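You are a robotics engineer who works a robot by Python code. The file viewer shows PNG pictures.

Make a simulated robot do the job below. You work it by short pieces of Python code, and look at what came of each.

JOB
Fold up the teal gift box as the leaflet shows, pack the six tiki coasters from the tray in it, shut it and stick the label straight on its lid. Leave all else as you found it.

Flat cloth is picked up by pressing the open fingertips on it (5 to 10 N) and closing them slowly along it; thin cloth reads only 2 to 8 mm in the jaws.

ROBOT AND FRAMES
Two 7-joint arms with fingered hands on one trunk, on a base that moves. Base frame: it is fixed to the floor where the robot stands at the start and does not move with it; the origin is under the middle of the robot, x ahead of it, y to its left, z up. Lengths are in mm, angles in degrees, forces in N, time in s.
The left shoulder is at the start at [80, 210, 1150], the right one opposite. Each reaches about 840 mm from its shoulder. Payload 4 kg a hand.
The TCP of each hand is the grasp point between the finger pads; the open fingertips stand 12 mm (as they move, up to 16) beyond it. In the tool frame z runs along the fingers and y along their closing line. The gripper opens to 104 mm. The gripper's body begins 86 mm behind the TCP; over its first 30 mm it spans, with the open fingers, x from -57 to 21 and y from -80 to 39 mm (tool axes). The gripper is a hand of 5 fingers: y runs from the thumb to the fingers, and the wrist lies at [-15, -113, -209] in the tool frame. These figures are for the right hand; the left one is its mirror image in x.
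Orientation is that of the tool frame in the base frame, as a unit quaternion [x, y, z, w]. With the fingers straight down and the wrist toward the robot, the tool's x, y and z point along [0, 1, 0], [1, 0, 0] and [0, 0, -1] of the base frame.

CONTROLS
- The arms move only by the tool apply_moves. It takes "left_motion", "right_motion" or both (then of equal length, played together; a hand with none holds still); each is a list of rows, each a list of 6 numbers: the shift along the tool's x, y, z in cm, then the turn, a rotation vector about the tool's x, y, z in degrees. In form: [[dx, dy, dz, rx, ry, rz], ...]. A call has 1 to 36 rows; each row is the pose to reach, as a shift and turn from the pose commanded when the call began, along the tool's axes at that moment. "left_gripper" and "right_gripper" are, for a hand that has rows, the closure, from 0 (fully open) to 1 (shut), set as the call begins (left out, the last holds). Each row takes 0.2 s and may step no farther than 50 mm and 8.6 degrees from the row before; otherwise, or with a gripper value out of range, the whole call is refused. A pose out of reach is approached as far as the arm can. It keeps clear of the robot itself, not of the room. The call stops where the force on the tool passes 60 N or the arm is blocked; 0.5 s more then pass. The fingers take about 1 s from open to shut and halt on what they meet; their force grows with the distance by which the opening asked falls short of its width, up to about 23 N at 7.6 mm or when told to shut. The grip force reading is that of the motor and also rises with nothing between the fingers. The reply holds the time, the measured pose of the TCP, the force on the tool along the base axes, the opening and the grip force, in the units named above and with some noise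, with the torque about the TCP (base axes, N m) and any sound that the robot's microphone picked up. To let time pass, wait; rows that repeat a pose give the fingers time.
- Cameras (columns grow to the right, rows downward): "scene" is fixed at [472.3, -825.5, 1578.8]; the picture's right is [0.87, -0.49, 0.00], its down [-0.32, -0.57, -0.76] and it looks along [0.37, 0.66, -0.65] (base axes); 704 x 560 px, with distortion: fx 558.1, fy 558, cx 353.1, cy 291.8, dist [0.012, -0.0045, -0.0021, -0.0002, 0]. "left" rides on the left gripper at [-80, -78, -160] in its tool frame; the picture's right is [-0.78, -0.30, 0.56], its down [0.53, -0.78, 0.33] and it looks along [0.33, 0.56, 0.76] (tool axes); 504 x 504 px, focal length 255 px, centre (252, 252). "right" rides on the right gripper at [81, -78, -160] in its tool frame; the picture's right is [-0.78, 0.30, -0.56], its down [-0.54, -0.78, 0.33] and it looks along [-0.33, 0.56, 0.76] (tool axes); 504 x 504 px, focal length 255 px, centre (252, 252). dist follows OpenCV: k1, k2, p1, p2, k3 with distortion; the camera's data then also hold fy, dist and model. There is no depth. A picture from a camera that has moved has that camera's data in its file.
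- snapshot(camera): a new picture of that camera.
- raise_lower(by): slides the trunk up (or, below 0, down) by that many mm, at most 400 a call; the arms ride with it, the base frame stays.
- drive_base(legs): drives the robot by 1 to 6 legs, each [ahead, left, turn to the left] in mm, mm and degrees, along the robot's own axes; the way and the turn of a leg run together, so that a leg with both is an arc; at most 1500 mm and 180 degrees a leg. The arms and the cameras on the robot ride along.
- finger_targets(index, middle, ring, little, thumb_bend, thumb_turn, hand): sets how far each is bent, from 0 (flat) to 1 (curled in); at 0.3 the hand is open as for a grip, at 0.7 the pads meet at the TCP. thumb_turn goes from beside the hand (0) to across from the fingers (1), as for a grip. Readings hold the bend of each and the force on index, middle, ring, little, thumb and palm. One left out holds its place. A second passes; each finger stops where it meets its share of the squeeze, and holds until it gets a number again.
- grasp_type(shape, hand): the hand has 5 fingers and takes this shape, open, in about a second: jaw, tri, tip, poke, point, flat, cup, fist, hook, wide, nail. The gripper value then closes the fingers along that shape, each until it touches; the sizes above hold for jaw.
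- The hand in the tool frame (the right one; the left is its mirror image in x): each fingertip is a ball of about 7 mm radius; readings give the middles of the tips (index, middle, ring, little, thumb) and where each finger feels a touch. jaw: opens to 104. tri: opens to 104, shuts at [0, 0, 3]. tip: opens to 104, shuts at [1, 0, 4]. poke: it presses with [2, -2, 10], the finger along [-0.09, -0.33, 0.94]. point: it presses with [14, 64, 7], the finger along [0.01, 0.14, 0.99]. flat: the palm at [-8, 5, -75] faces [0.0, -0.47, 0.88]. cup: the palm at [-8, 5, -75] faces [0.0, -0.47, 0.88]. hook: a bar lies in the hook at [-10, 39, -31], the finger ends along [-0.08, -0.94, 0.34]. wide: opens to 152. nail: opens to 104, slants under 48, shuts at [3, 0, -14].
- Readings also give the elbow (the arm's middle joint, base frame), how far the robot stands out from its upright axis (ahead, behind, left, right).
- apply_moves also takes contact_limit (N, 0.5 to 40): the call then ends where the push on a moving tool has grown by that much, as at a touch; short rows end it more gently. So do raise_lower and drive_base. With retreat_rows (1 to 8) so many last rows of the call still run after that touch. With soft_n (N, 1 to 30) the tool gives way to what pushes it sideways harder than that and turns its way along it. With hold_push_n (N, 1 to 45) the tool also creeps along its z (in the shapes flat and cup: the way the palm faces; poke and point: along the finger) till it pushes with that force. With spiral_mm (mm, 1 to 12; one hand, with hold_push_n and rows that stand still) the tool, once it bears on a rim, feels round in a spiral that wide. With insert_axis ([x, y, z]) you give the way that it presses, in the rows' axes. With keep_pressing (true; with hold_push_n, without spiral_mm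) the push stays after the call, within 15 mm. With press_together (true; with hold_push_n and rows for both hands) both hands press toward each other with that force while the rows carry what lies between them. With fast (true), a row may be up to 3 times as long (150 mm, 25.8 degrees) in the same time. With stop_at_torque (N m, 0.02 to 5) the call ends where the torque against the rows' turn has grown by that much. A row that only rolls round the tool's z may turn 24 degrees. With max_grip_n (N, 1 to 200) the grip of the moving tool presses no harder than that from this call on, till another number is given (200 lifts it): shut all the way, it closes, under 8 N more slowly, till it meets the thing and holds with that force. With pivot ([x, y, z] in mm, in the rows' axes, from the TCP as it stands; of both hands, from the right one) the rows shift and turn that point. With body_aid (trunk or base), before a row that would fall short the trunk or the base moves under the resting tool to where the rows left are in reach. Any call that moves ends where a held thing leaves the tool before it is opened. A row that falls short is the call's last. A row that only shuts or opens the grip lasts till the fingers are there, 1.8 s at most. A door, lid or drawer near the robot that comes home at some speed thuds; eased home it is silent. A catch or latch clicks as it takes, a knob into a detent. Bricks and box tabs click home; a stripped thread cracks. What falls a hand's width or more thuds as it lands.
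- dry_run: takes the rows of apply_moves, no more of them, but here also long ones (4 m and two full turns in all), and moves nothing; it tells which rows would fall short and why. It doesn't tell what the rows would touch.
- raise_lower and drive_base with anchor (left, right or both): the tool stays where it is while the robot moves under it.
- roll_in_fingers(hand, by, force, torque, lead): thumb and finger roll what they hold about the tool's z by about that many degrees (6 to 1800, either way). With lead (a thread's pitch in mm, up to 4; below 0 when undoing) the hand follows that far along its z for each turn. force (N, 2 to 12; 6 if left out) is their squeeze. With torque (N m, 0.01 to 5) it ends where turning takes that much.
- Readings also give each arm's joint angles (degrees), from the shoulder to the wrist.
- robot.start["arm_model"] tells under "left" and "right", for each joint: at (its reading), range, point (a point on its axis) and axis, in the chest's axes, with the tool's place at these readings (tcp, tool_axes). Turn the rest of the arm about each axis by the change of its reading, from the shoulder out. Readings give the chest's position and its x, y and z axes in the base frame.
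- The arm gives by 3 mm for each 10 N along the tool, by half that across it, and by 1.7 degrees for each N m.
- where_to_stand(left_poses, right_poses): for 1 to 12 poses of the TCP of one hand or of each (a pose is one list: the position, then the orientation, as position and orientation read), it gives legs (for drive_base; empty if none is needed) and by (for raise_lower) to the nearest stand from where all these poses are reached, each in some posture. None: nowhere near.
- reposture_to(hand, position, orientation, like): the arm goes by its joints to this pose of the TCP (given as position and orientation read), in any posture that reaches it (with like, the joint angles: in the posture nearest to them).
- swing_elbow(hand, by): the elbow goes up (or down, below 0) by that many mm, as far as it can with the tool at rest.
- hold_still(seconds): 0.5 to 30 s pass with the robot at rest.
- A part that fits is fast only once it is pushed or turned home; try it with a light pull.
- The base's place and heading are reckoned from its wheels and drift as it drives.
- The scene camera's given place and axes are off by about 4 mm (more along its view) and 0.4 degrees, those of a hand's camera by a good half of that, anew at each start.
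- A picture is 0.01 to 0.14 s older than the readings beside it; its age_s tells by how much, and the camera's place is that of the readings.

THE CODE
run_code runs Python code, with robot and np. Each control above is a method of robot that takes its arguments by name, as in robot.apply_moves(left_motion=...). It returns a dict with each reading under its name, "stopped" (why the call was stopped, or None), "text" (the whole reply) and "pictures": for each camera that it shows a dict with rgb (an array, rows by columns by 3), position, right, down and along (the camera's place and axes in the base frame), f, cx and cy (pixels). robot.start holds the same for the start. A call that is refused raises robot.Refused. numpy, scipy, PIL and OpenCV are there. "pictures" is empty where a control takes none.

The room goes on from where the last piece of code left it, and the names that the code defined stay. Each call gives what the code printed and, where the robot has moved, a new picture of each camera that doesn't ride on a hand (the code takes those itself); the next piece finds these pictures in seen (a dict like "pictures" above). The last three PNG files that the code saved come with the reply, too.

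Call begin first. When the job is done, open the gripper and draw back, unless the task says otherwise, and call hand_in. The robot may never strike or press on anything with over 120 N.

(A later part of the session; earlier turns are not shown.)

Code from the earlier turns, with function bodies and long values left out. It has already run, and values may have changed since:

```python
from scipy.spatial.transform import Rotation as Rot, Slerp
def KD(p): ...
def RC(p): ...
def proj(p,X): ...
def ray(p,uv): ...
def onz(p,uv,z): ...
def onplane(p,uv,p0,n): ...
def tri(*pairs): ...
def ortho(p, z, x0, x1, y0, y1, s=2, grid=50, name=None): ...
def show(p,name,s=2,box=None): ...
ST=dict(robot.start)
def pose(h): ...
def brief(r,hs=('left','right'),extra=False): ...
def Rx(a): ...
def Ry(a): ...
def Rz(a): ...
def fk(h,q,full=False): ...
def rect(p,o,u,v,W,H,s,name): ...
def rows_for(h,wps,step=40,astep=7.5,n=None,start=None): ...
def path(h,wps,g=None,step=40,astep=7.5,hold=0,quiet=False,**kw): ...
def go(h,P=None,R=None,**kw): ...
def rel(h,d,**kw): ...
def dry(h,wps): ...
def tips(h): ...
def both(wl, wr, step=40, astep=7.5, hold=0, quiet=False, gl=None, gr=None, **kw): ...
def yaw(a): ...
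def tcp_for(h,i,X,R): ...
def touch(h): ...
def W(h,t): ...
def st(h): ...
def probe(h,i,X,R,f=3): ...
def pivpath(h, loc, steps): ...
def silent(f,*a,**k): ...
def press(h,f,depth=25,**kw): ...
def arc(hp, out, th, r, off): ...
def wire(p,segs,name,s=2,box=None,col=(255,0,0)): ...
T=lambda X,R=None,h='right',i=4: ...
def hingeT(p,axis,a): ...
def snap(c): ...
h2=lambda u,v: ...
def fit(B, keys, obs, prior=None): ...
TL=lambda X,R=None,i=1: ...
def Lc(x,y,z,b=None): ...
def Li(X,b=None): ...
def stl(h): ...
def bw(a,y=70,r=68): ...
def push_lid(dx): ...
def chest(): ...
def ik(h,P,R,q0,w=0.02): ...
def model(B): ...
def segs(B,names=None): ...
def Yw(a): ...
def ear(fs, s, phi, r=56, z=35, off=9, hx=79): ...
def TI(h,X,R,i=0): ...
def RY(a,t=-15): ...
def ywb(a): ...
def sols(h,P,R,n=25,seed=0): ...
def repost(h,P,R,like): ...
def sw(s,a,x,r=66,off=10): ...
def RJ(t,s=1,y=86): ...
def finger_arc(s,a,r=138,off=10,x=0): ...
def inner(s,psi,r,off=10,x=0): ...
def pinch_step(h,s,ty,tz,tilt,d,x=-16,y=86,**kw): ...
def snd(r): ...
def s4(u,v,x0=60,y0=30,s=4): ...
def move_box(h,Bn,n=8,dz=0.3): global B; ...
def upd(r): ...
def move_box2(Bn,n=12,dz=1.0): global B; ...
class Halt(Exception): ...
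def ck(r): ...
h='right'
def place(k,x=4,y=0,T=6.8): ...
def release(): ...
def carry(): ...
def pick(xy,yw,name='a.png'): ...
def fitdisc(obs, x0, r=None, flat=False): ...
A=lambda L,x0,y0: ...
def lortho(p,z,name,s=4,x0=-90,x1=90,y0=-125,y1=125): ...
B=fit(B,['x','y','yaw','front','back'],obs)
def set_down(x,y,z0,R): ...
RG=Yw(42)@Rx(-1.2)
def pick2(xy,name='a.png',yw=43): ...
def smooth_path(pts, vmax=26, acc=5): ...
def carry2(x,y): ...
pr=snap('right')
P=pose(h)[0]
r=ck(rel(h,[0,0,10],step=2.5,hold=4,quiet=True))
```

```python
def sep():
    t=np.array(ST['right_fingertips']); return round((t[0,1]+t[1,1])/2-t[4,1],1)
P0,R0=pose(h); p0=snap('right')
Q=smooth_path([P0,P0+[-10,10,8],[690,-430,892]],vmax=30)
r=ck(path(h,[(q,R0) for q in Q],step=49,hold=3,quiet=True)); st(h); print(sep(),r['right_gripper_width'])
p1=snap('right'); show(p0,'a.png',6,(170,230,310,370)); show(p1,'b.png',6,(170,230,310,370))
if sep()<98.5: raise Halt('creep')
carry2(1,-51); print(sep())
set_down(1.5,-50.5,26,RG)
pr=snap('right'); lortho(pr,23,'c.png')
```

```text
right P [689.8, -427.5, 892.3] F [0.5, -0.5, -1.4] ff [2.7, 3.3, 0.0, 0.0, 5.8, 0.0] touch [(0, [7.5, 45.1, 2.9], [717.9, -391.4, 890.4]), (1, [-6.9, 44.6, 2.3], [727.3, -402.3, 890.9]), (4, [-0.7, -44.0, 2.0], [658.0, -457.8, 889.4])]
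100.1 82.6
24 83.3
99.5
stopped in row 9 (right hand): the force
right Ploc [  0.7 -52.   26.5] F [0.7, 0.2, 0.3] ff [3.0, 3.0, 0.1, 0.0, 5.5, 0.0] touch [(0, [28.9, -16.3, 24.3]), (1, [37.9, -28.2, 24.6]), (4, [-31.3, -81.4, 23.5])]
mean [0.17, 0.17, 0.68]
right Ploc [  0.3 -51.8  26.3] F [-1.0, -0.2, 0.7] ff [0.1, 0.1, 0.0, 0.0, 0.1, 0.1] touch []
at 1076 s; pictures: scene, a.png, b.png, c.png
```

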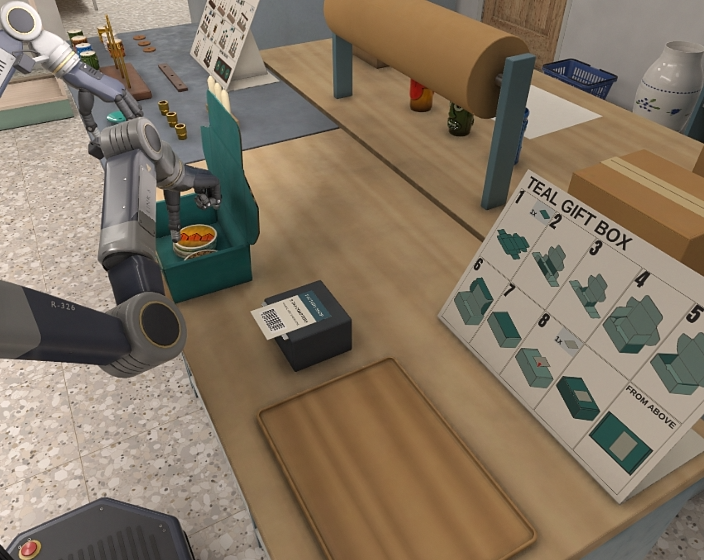

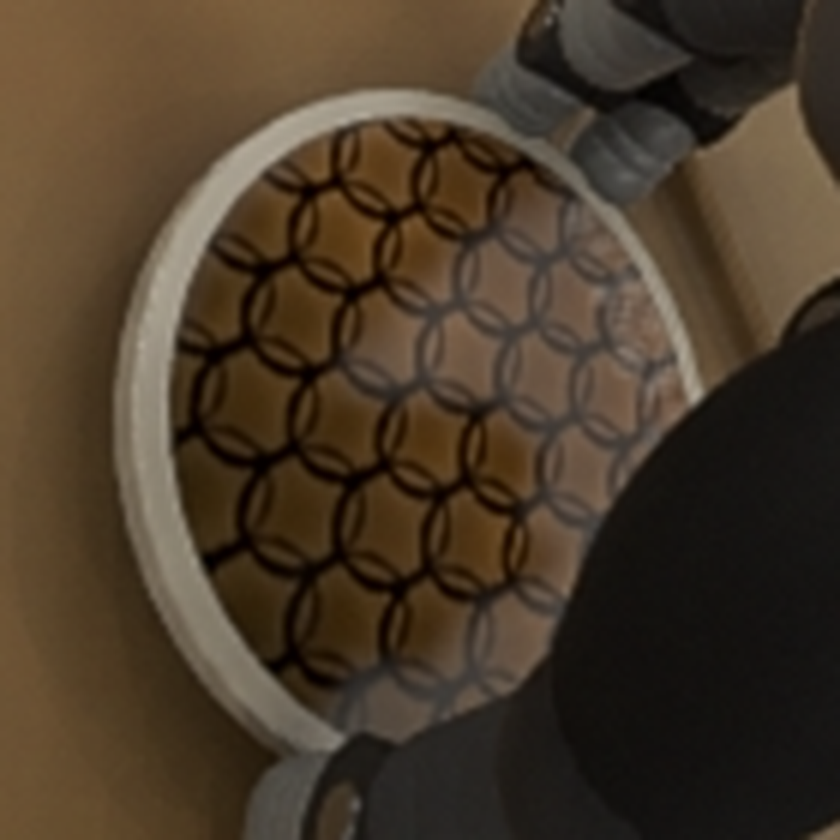

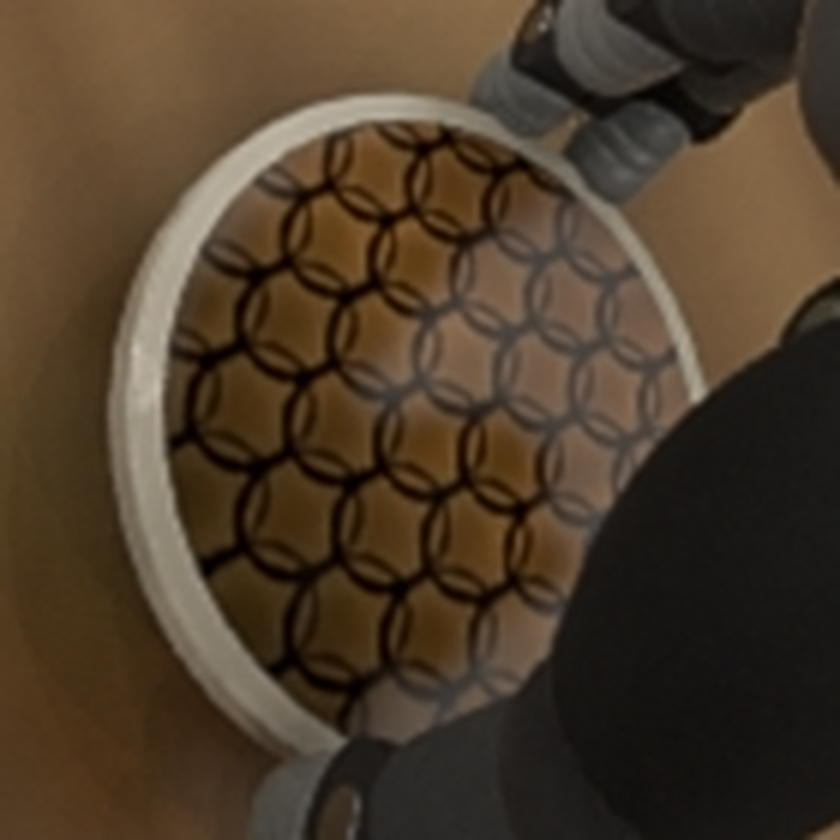

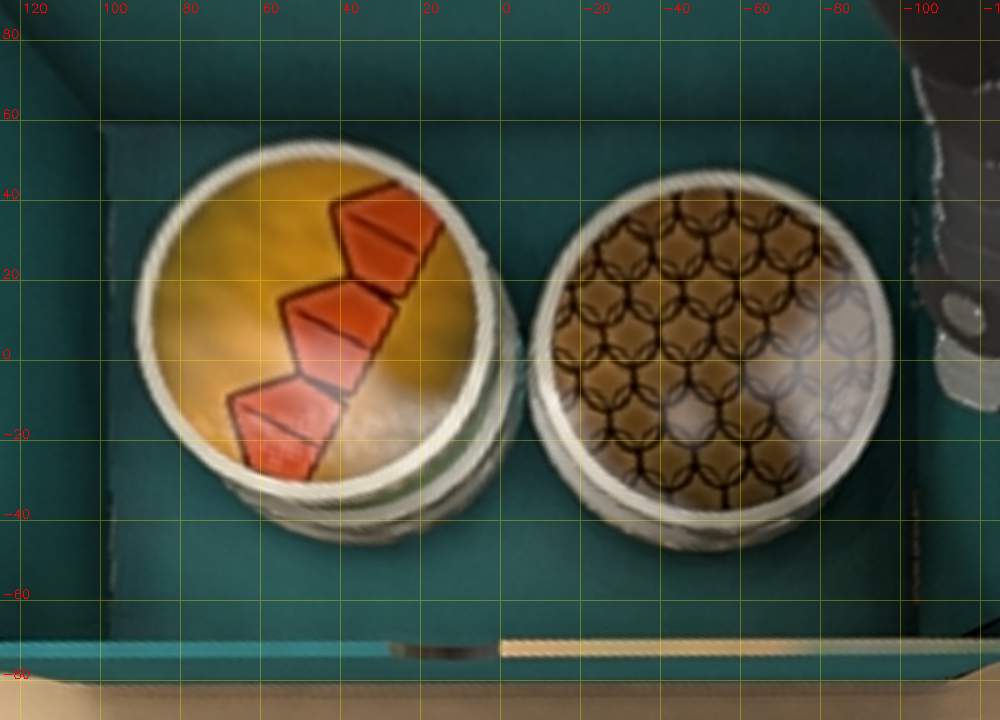

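```python
ck(go('right',[590,-150,1030],yaw(45),quiet=True,max_grip_n=200))
r=upd(robot.drive_base(legs=[[-20,250,0]])); print(r['stopped'],ST['robot x, y, heading'],ST['chest position'])
ck(both([([560,420,1060],yaw(-50))],[([560,-60,1060],yaw(55))],quiet=True))
for hh in('left','right'): r=upd(robot.grasp_type(shape='point',hand=hh))
r=upd(robot.hold_still(seconds=1.0)); brief(r,extra=True)
ps=snap('scene'); pl=snap('left'); pr=snap('right')
wire(ps,segs(B),'a.png',4,(100,60,360,390)); wire(pl,segs(B),'b.png',2); wire(pr,segs(B),'c.png',2)
```

```text
None [153.6, 136.6, 0.4] [156.2, 138.9, 1260.6]
t=1088.2 stop=None
 left p=[559.7, 421.1, 1059.4] F=[0.1, -0.1, 0.0] w=96.1 ff=[0.0, 0.1, 0.1, 0.1, 0.0, 0.0]
    j=[72.9, 51.2, -52.4, 110.0, 78.4, -100.4, -29.7] el=[280.1, 571.3, 1066.2] tips=[[-13.5, 61.9, 0.3], [9.1, -6.8, -57.1], [25.2, -10.1, -62.3], [36.7, -10.2, -66.9], [-17.2, 31.1, -26.8]]
 right p=[556.6, -58.9, 1060.4] F=[0.9, -0.6, 0.2] w=95.8 ff=[0.0, 0.1, 0.1, 0.0, 0.0, 0.0]
    j=[54.5, 42.5, -43.2, 116.6, 67.9, -107.2, -22.5] el=[335.7, -233.8, 1028.4] tips=[[14.0, 60.8, -0.2], [-8.8, -7.2, -58.3], [-24.2, -9.7, -64.0], [-37.0, -10.4, -66.8], [16.6, 30.5, -26.7]]
  # left_mean force: [0.09, 0.16, 0.07]
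  # right_mean force: [0.1, -0.02, 0.03]
at 1088 s; pictures: scene, a.png, b.png, c.png
```

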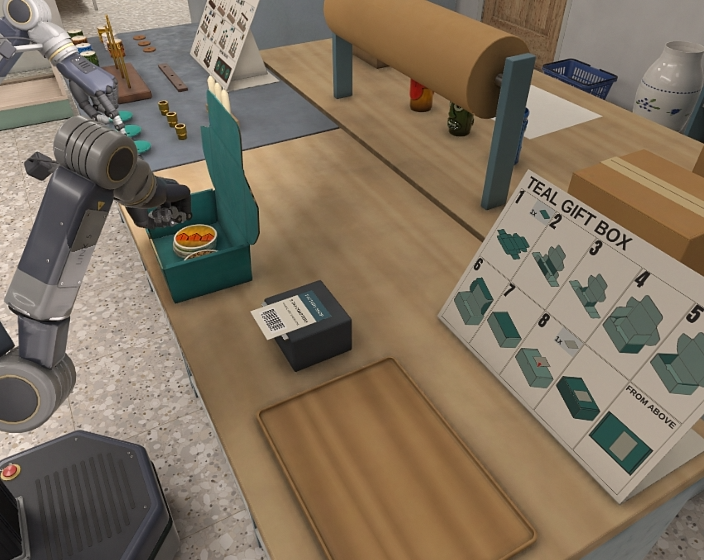

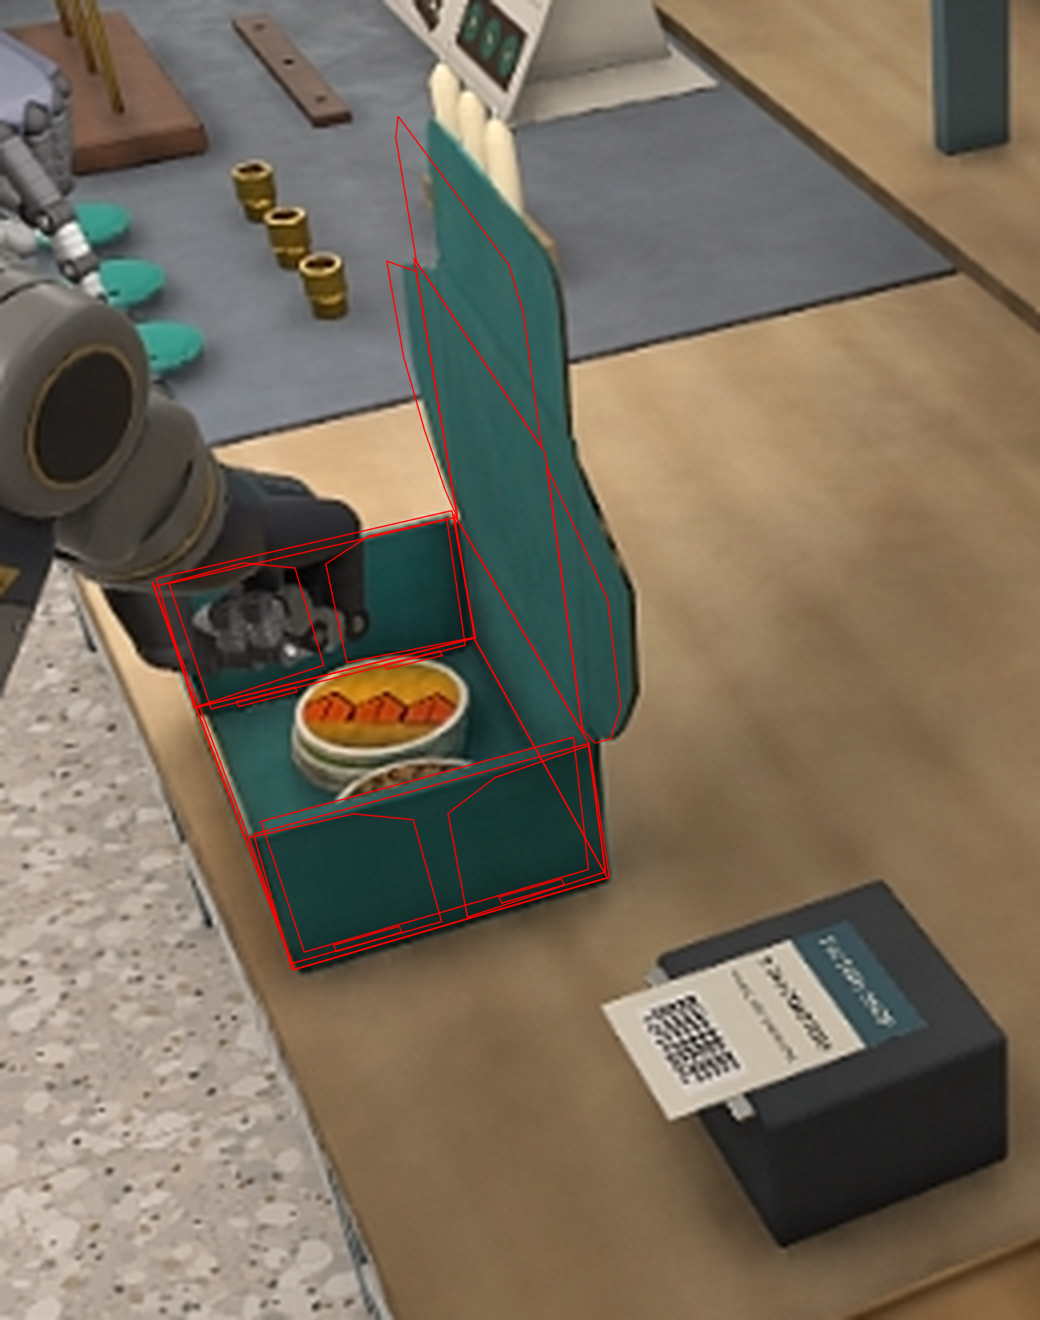

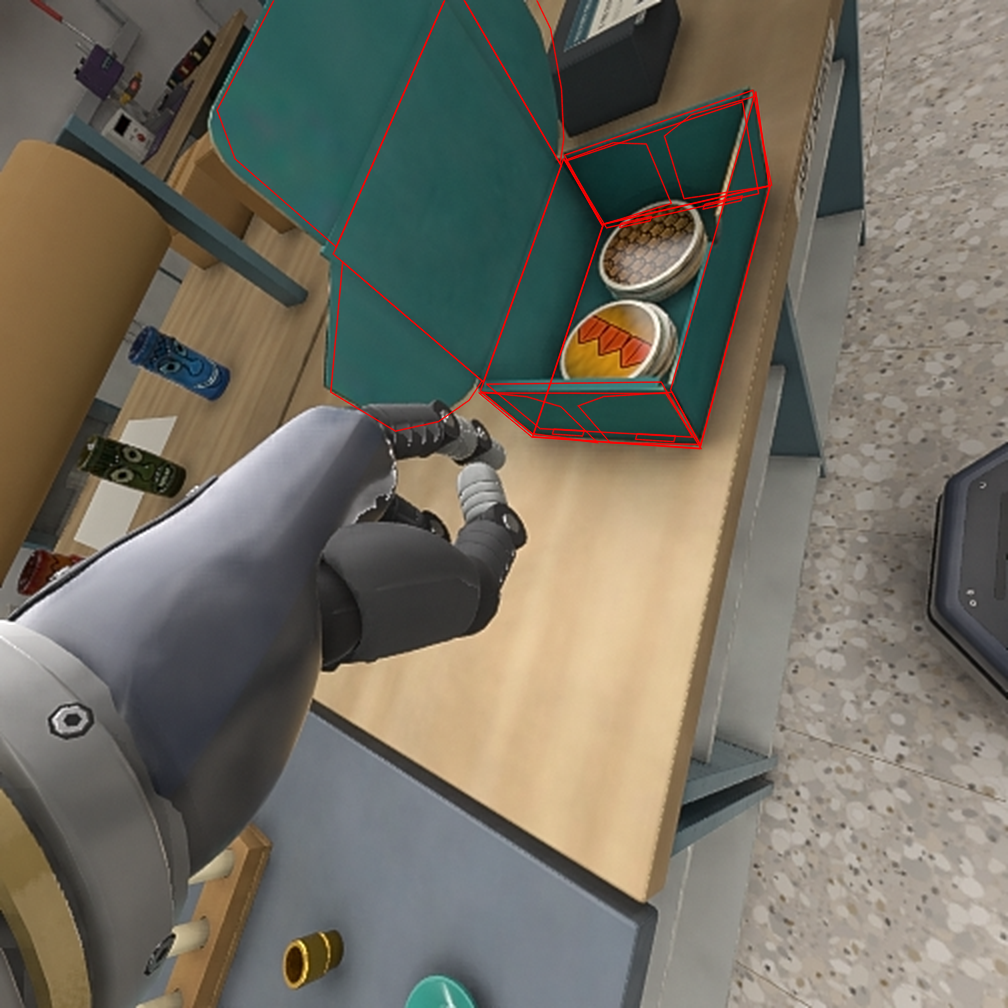

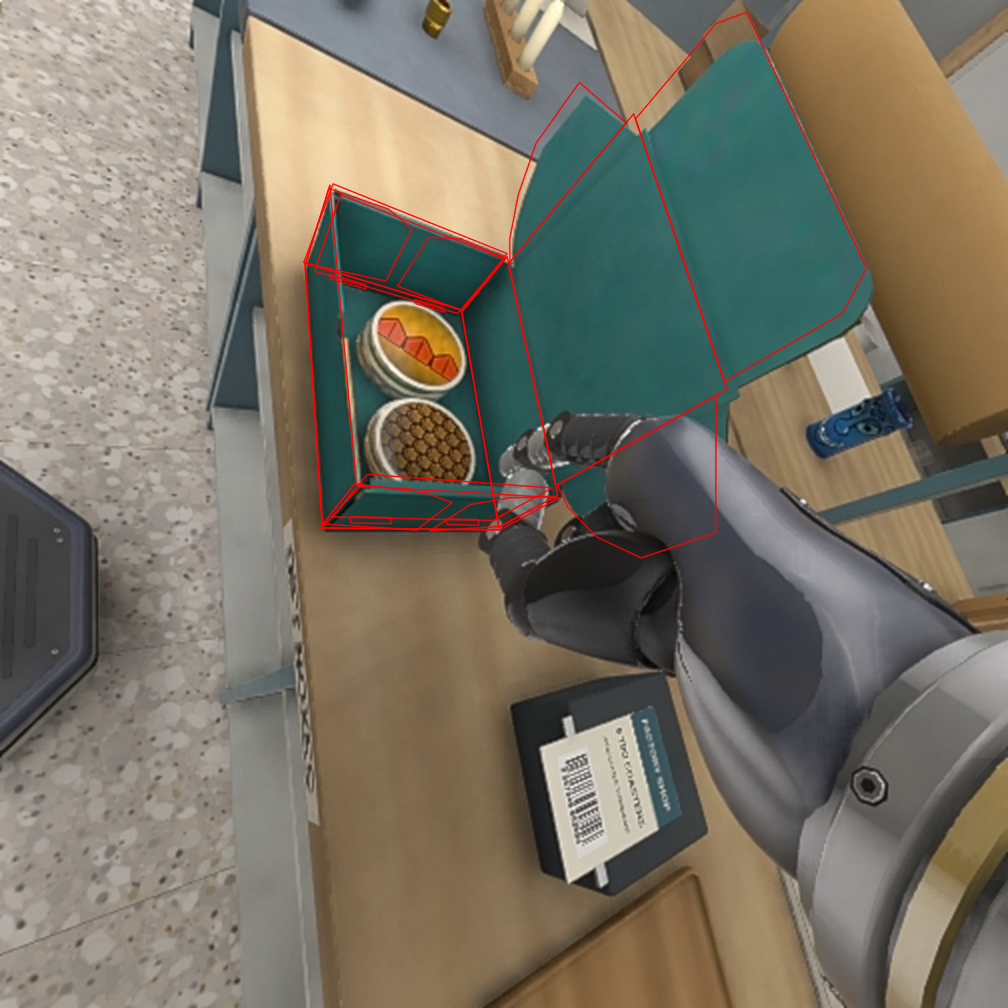

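```python
M=model(B)
for n in ['lid','tuck','dustL','dustR']: print(n,np.round([Li(v) for v in M[n]]).tolist())
wire(pl,[],'a.png',5,(150,30,400,240)); wire(pr,[],'b.png',4,(130,0,450,280))
```

```text
lid [[79.0, -109.0, 82.0], [79.0, 109.0, 82.0], [82.0, 109.0, 232.0], [82.0, -109.0, 232.0]]
tuck [[82.0, -104.0, 232.0], [82.0, 104.0, 232.0], [83.0, 104.0, 295.0], [83.0, 90.0, 310.0], [83.0, -90.0, 310.0], [83.0, -104.0, 295.0]]
dustL [[79.0, 109.0, 84.0], [79.0, 130.0, 90.0], [80.0, 160.0, 112.0], [80.0, 184.0, 145.0], [81.0, 184.0, 200.0], [82.0, 109.0, 225.0]]
dustR [[79.0, -109.0, 84.0], [79.0, -130.0, 90.0], [80.0, -160.0, 112.0], [80.0, -184.0, 145.0], [81.0, -184.0, 200.0], [82.0, -109.0, 225.0]]
at 1088 s; pictures: a.png, b.png
```

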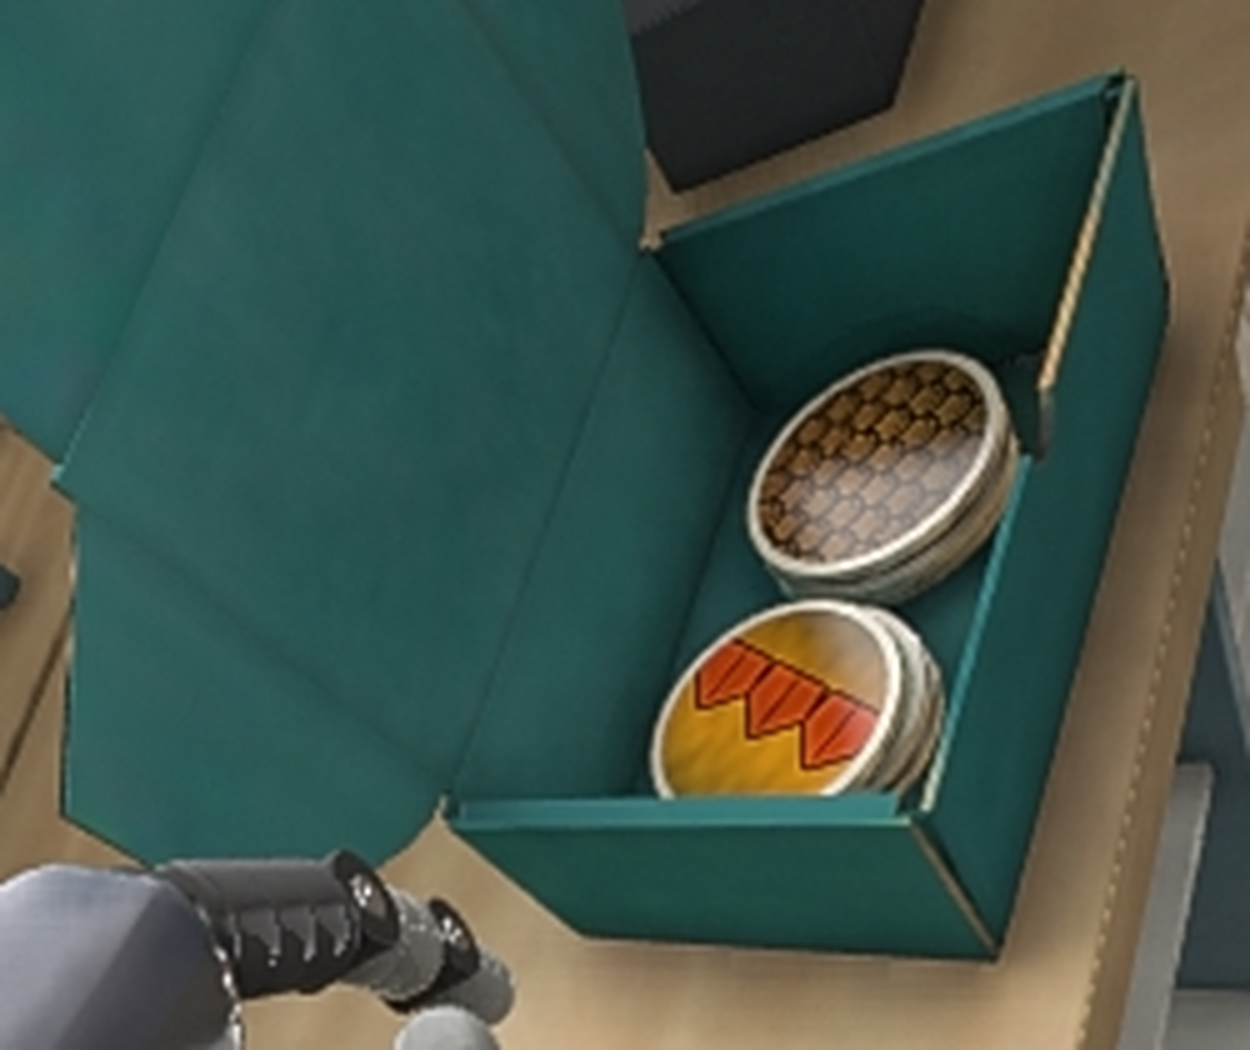

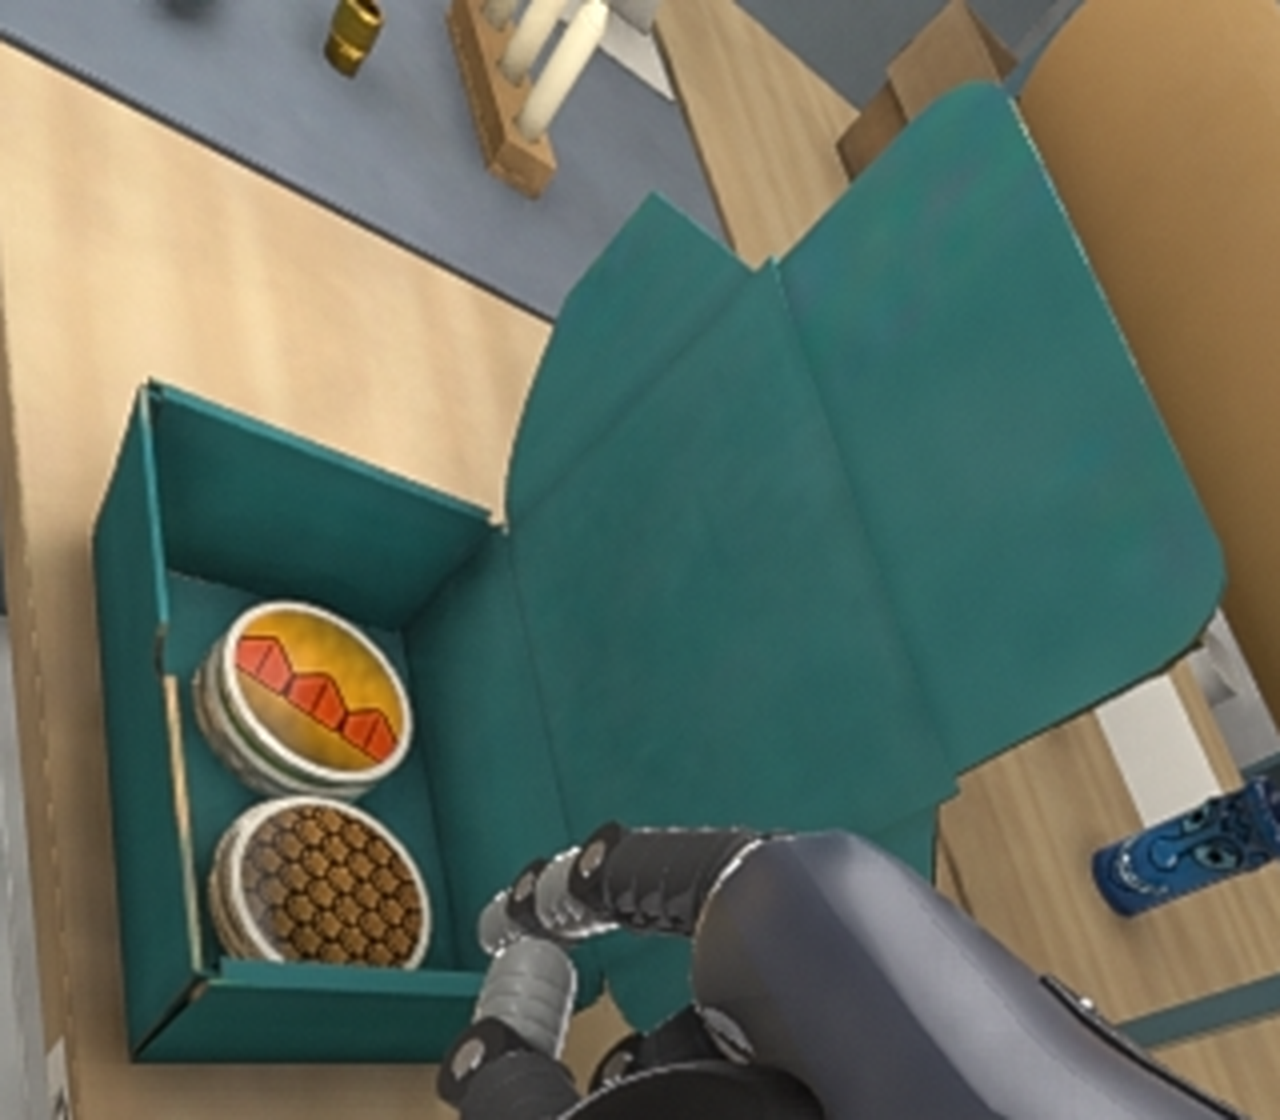

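```python
L5=lambda u,v: s4(u,v,150,30,5); R4=lambda u,v: s4(u,v,130,0,4)
obs=[(pl,'base',1,L5(1000,955)),(pl,'base',0,L5(1168,310)),(pl,'front',2,L5(928,808)),(pl,'front',3,L5(1131,84)),(pl,'back',2,L5(445,805)),(pl,'back',3,L5(647,243)),(pl,'lid',2,L5(55,478)),(pl,'dustL',4,L5(65,815)),
     (pr,'base',1,R4(95,535)),(pr,'base',0,R4(133,1055)),(pr,'front',2,R4(143,390)),(pr,'front',3,R4(197,965)),(pr,'back',2,R4(503,528)),(pr,'lid',2,R4(771,259)),(pr,'lid',3,R4(959,792)),(pr,'dustL',4,R4(655,192))]
B=fit(B,['x','y','yaw','front','back','lid'],obs)
print(Li(tri((pl,L5(55,478)),(pr,R4(771,259)))[0] if isinstance(tri((pl,L5(55,478)),(pr,R4(771,259))),tuple) else tri((pl,L5(55,478)),(pr,R4(771,259)))))
def lidpt(sv,y,n=0,beta=None):
    # sv along the lid from its hinge, n along the outer normal; beta: elevation of the lid (90 upright, 0 shut)
    bk=np.radians(B['back']); H=np.array([78+82*np.cos(bk),0,82*np.sin(bk)])
    be=np.radians(180-B['back']-B.get('lid',0) if beta is None else beta)
    return H+sv*np.array([-np.cos(be),0,np.sin(be)])+n*np.array([np.sin(be),0,np.cos(be)])+[0,y,0]
def dustpt(s,th,r=56,sv=76,off=9,beta=None):
    t=np.radians(th); return lidpt(sv,s*(109+r*np.cos(t)+off*np.sin(t)),-r*np.sin(t)+off*np.cos(t),beta)
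for s,hh in((-1,'right'),(1,'left')):
    for th,yw in((0,68),(60,62),(130,62)):
        R=Yw(-s*yw)@Rx(-35); X=Lc(*dustpt(s,th)); print(hh,th,dustpt(s,th).round(),ik(hh,tcp_for(hh,0,X,R),R,ST[hh+'_joint angles']))
```

```text
{'x': 645.5, 'y': 143.1, 'yaw': -3.0, 'front': 87.4, 'back': 87.0, 'lid': -0.6} res [-1.2  0.9  0.5 -0.7 -1.2  0.7  0.8 -2.5 -0.5  2.4  0.6 -0.3  1.2  0.7 -1.3  0.5  0.2 -0.3 -0.5  2.5  0.6 -2.6  0.4  2.5  0.4 -1.2  0.4 -1.5  0.3  1.4  1.3
 -1.4]
[ 93.1 108.4 231.3]
right 0 [  96. -165.  157.] (array([ 42.2,  40.6, -28.7,  63.6,  89. , -84.6, -77.6]), 0.0, array([ 365., -203., 1021.]))
right 60 [  43. -145.  161.] (array([ 52.5,  26.3, -34.7,  86.5,  83.2, -81.5, -67.9]), 0.0, array([ 300., -175.,  984.]))
right 130 [ 38. -80. 161.] (array([ 48.6,  22.5, -39.8,  92.5,  78.5, -73.5, -62.5]), 0.0, array([ 294., -158.,  977.]))
left 0 [ 96. 165. 157.] (array([ 39.8,  51.8, -37.7,  47.2, 100.5, -85.5, -86.3]), 0.0, array([ 398.,  501., 1063.]))
left 60 [ 43. 145. 161.] (array([ 53.8,  38. , -45.1,  74.2,  95.5, -79.8, -73.9]), 0.0, array([ 323.,  495., 1015.]))
left 130 [ 38.  80. 161.] (array([ 51.8,  33.5, -49.8,  82.7,  91.3, -72.4, -67.9]), 0.0, array([ 316.,  477., 1003.]))
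at 1088 s; pictures: none, as the robot has not moved
```

```python
def hold_box(hh,x,y,yw,f=16):
    R=Yw(yw)@Rx(8)
    ck(path(hh,[TI(hh,Lc(x,y,135),R),TI(hh,Lc(x,y,50),R)],step=30,quiet=True))
    r=silent(path,hh,[TI(hh,Lc(x,y,22),R)],step=3,contact_limit=3,quiet=True)
    P0,R0=pose(hh)
    r=rel(hh,[0,0,0.01],hold=5,hold_push_n=f,keep_pressing=True,quiet=True); stl(hh); print(Li(tips(hh))[0])
hold_box('left',-12,26,-50)
h='right'; s=-1
R=Yw(72)@Rx(-35)
ck(path(h,[TI(h,Lc(20,-235,170),R),TI(h,Lc(106,-225,158),R)],step=30,quiet=True))
ck(path(h,[TI(h,Lc(106,-163,158),R)],step=8,contact_limit=3,quiet=True)); stl(h); print(Li(tips(h)))
ps=snap('scene'); pl=snap('left'); pr=snap('right')
wire(ps,segs(B,['lid','tuck','dustL','dustR']),'a.png',4,(100,60,360,390)); wire(pl,segs(B,['lid','tuck','dustL','dustR']),'b.png',2); wire(pr,segs(B,['lid','tuck','dustL','dustR']),'c.png',2)
```

```text
left Ploc [-38.8  79.9  34.2] F [-1.3, 0.9, 13.2] ff [14.0, 0.1, 0.0, 0.0, 0.0, 0.0] touch [(0, [-3.0, 17.4, 23.8])]
[-7.1 20.  29.2]
right Ploc [ 105.1 -214.6  120.6] F [-0.7, 0.2, 0.3] ff [0.1, 0.0, 0.0, 0.0, 0.0, 0.0] touch []
[[ 107.6 -161.5  157.7]
 [ 101.4 -254.8  164.1]
 [ 114.4 -264.7  167.3]
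 [ 125.9 -270.7  169.2]
 [  92.3 -200.4  160. ]]
at 1101 s; pictures: scene, a.png, b.png, c.png
```

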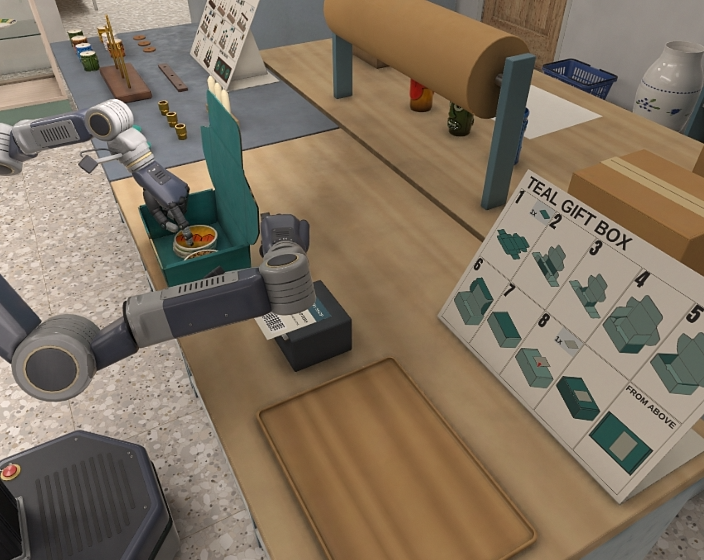

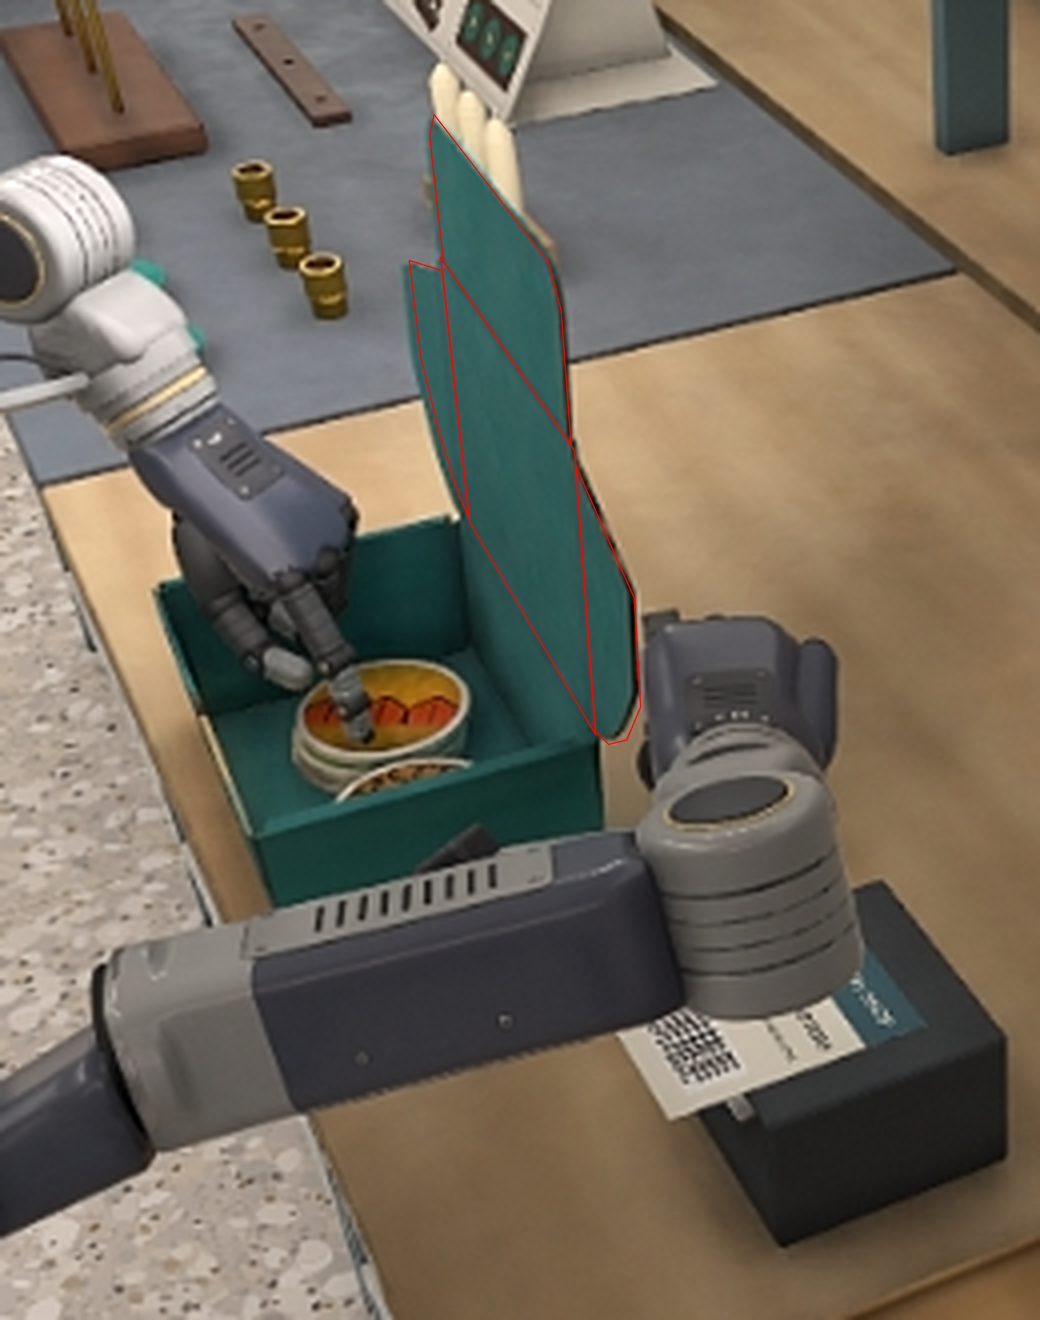

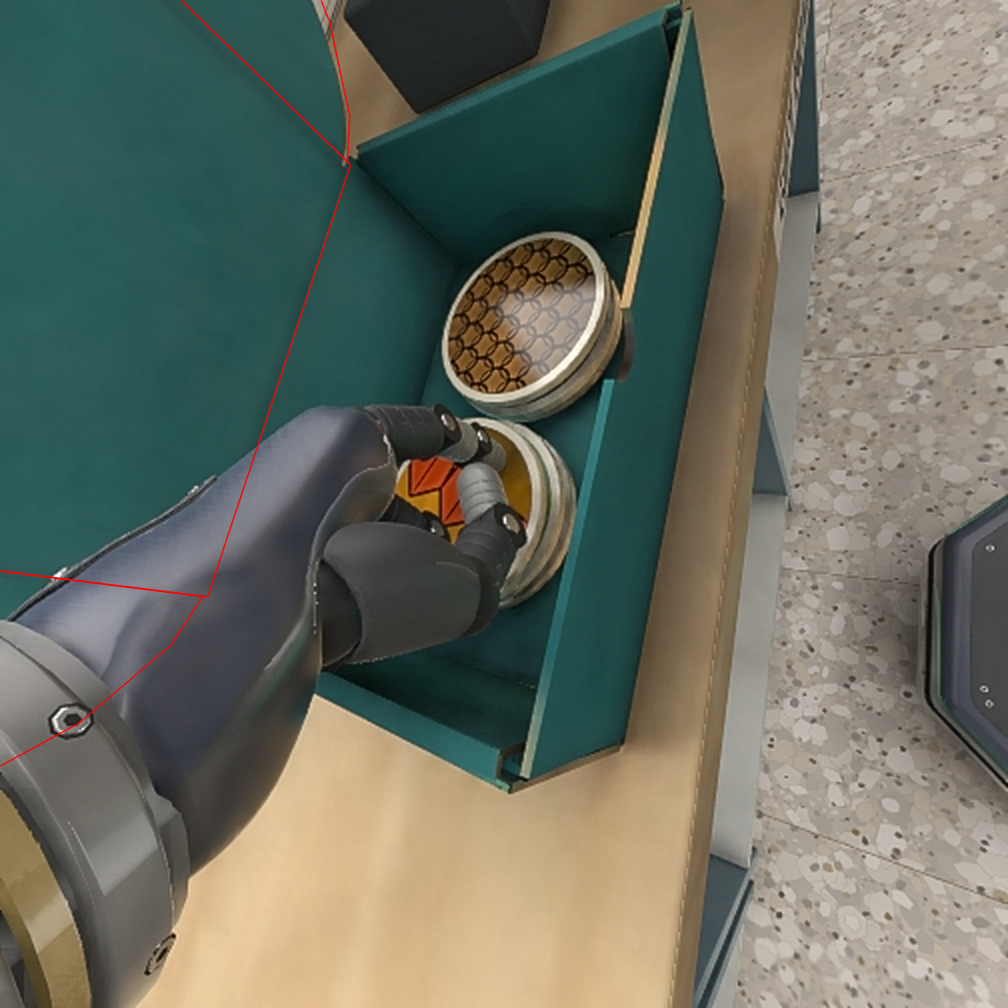

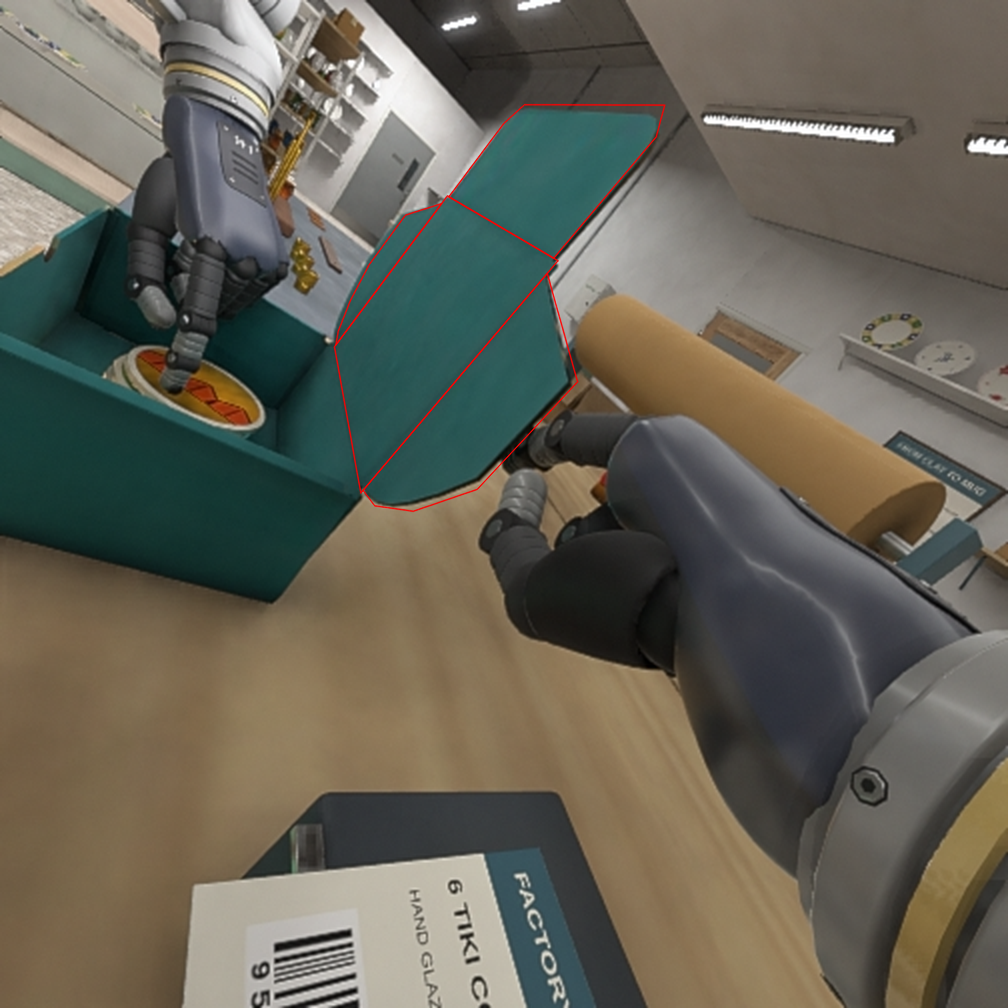

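```python
def dust_sweep(h,s,ths,r=56,beta=None,lim=8):
    wp=[TI(h,Lc(*dustpt(s,th,r=r,beta=beta)),Yw(-s*np.interp(th,[0,60,130],[72,66,62]))@Rx(-35)) for th in ths]
    r_=path(h,wp,step=6,astep=3,contact_limit=lim,quiet=True,hold=1); stl(h); return r_
ck(dust_sweep(h,s,[0,12,24,36,48,60]))
ps=snap('scene'); pr=snap('right'); wire(pr,segs(dict(B,dustR=60),['lid','tuck','dustR']),'a.png',2)
ck(dust_sweep(h,s,[70,80,92],r=58)); stl('left')
ps=snap('scene'); pr=snap('right'); wire(pr,segs(dict(B,dustR=92),['lid','tuck','dustR','base']),'b.png',2)
wire(ps,segs(dict(B,dustR=92),['lid','tuck','dustL','dustR']),'c.png',4,(100,60,360,390))
```

```text
right Ploc [  36.5 -197.   125.5] F [2.2, -2.5, -0.1] ff [3.2, 0.0, 0.0, 0.1, 0.1, 0.0] touch [(0, [43.3, -138.6, 160.3])]
right Ploc [  16.4 -168.6  125.6] F [0.4, -2.1, -1.1] ff [2.4, 0.0, 0.0, 0.0, 0.0, 0.0] touch [(0, [24.9, -107.1, 161.9])]
left Ploc [-39.3  78.7  34.1] F [0.8, 0.0, 16.3] ff [16.0, 0.1, 0.1, 0.0, 0.0, 0.0] touch [(0, [-6.0, 18.1, 23.1])]
at 1108 s; pictures: scene, a.png, b.png, c.png
```

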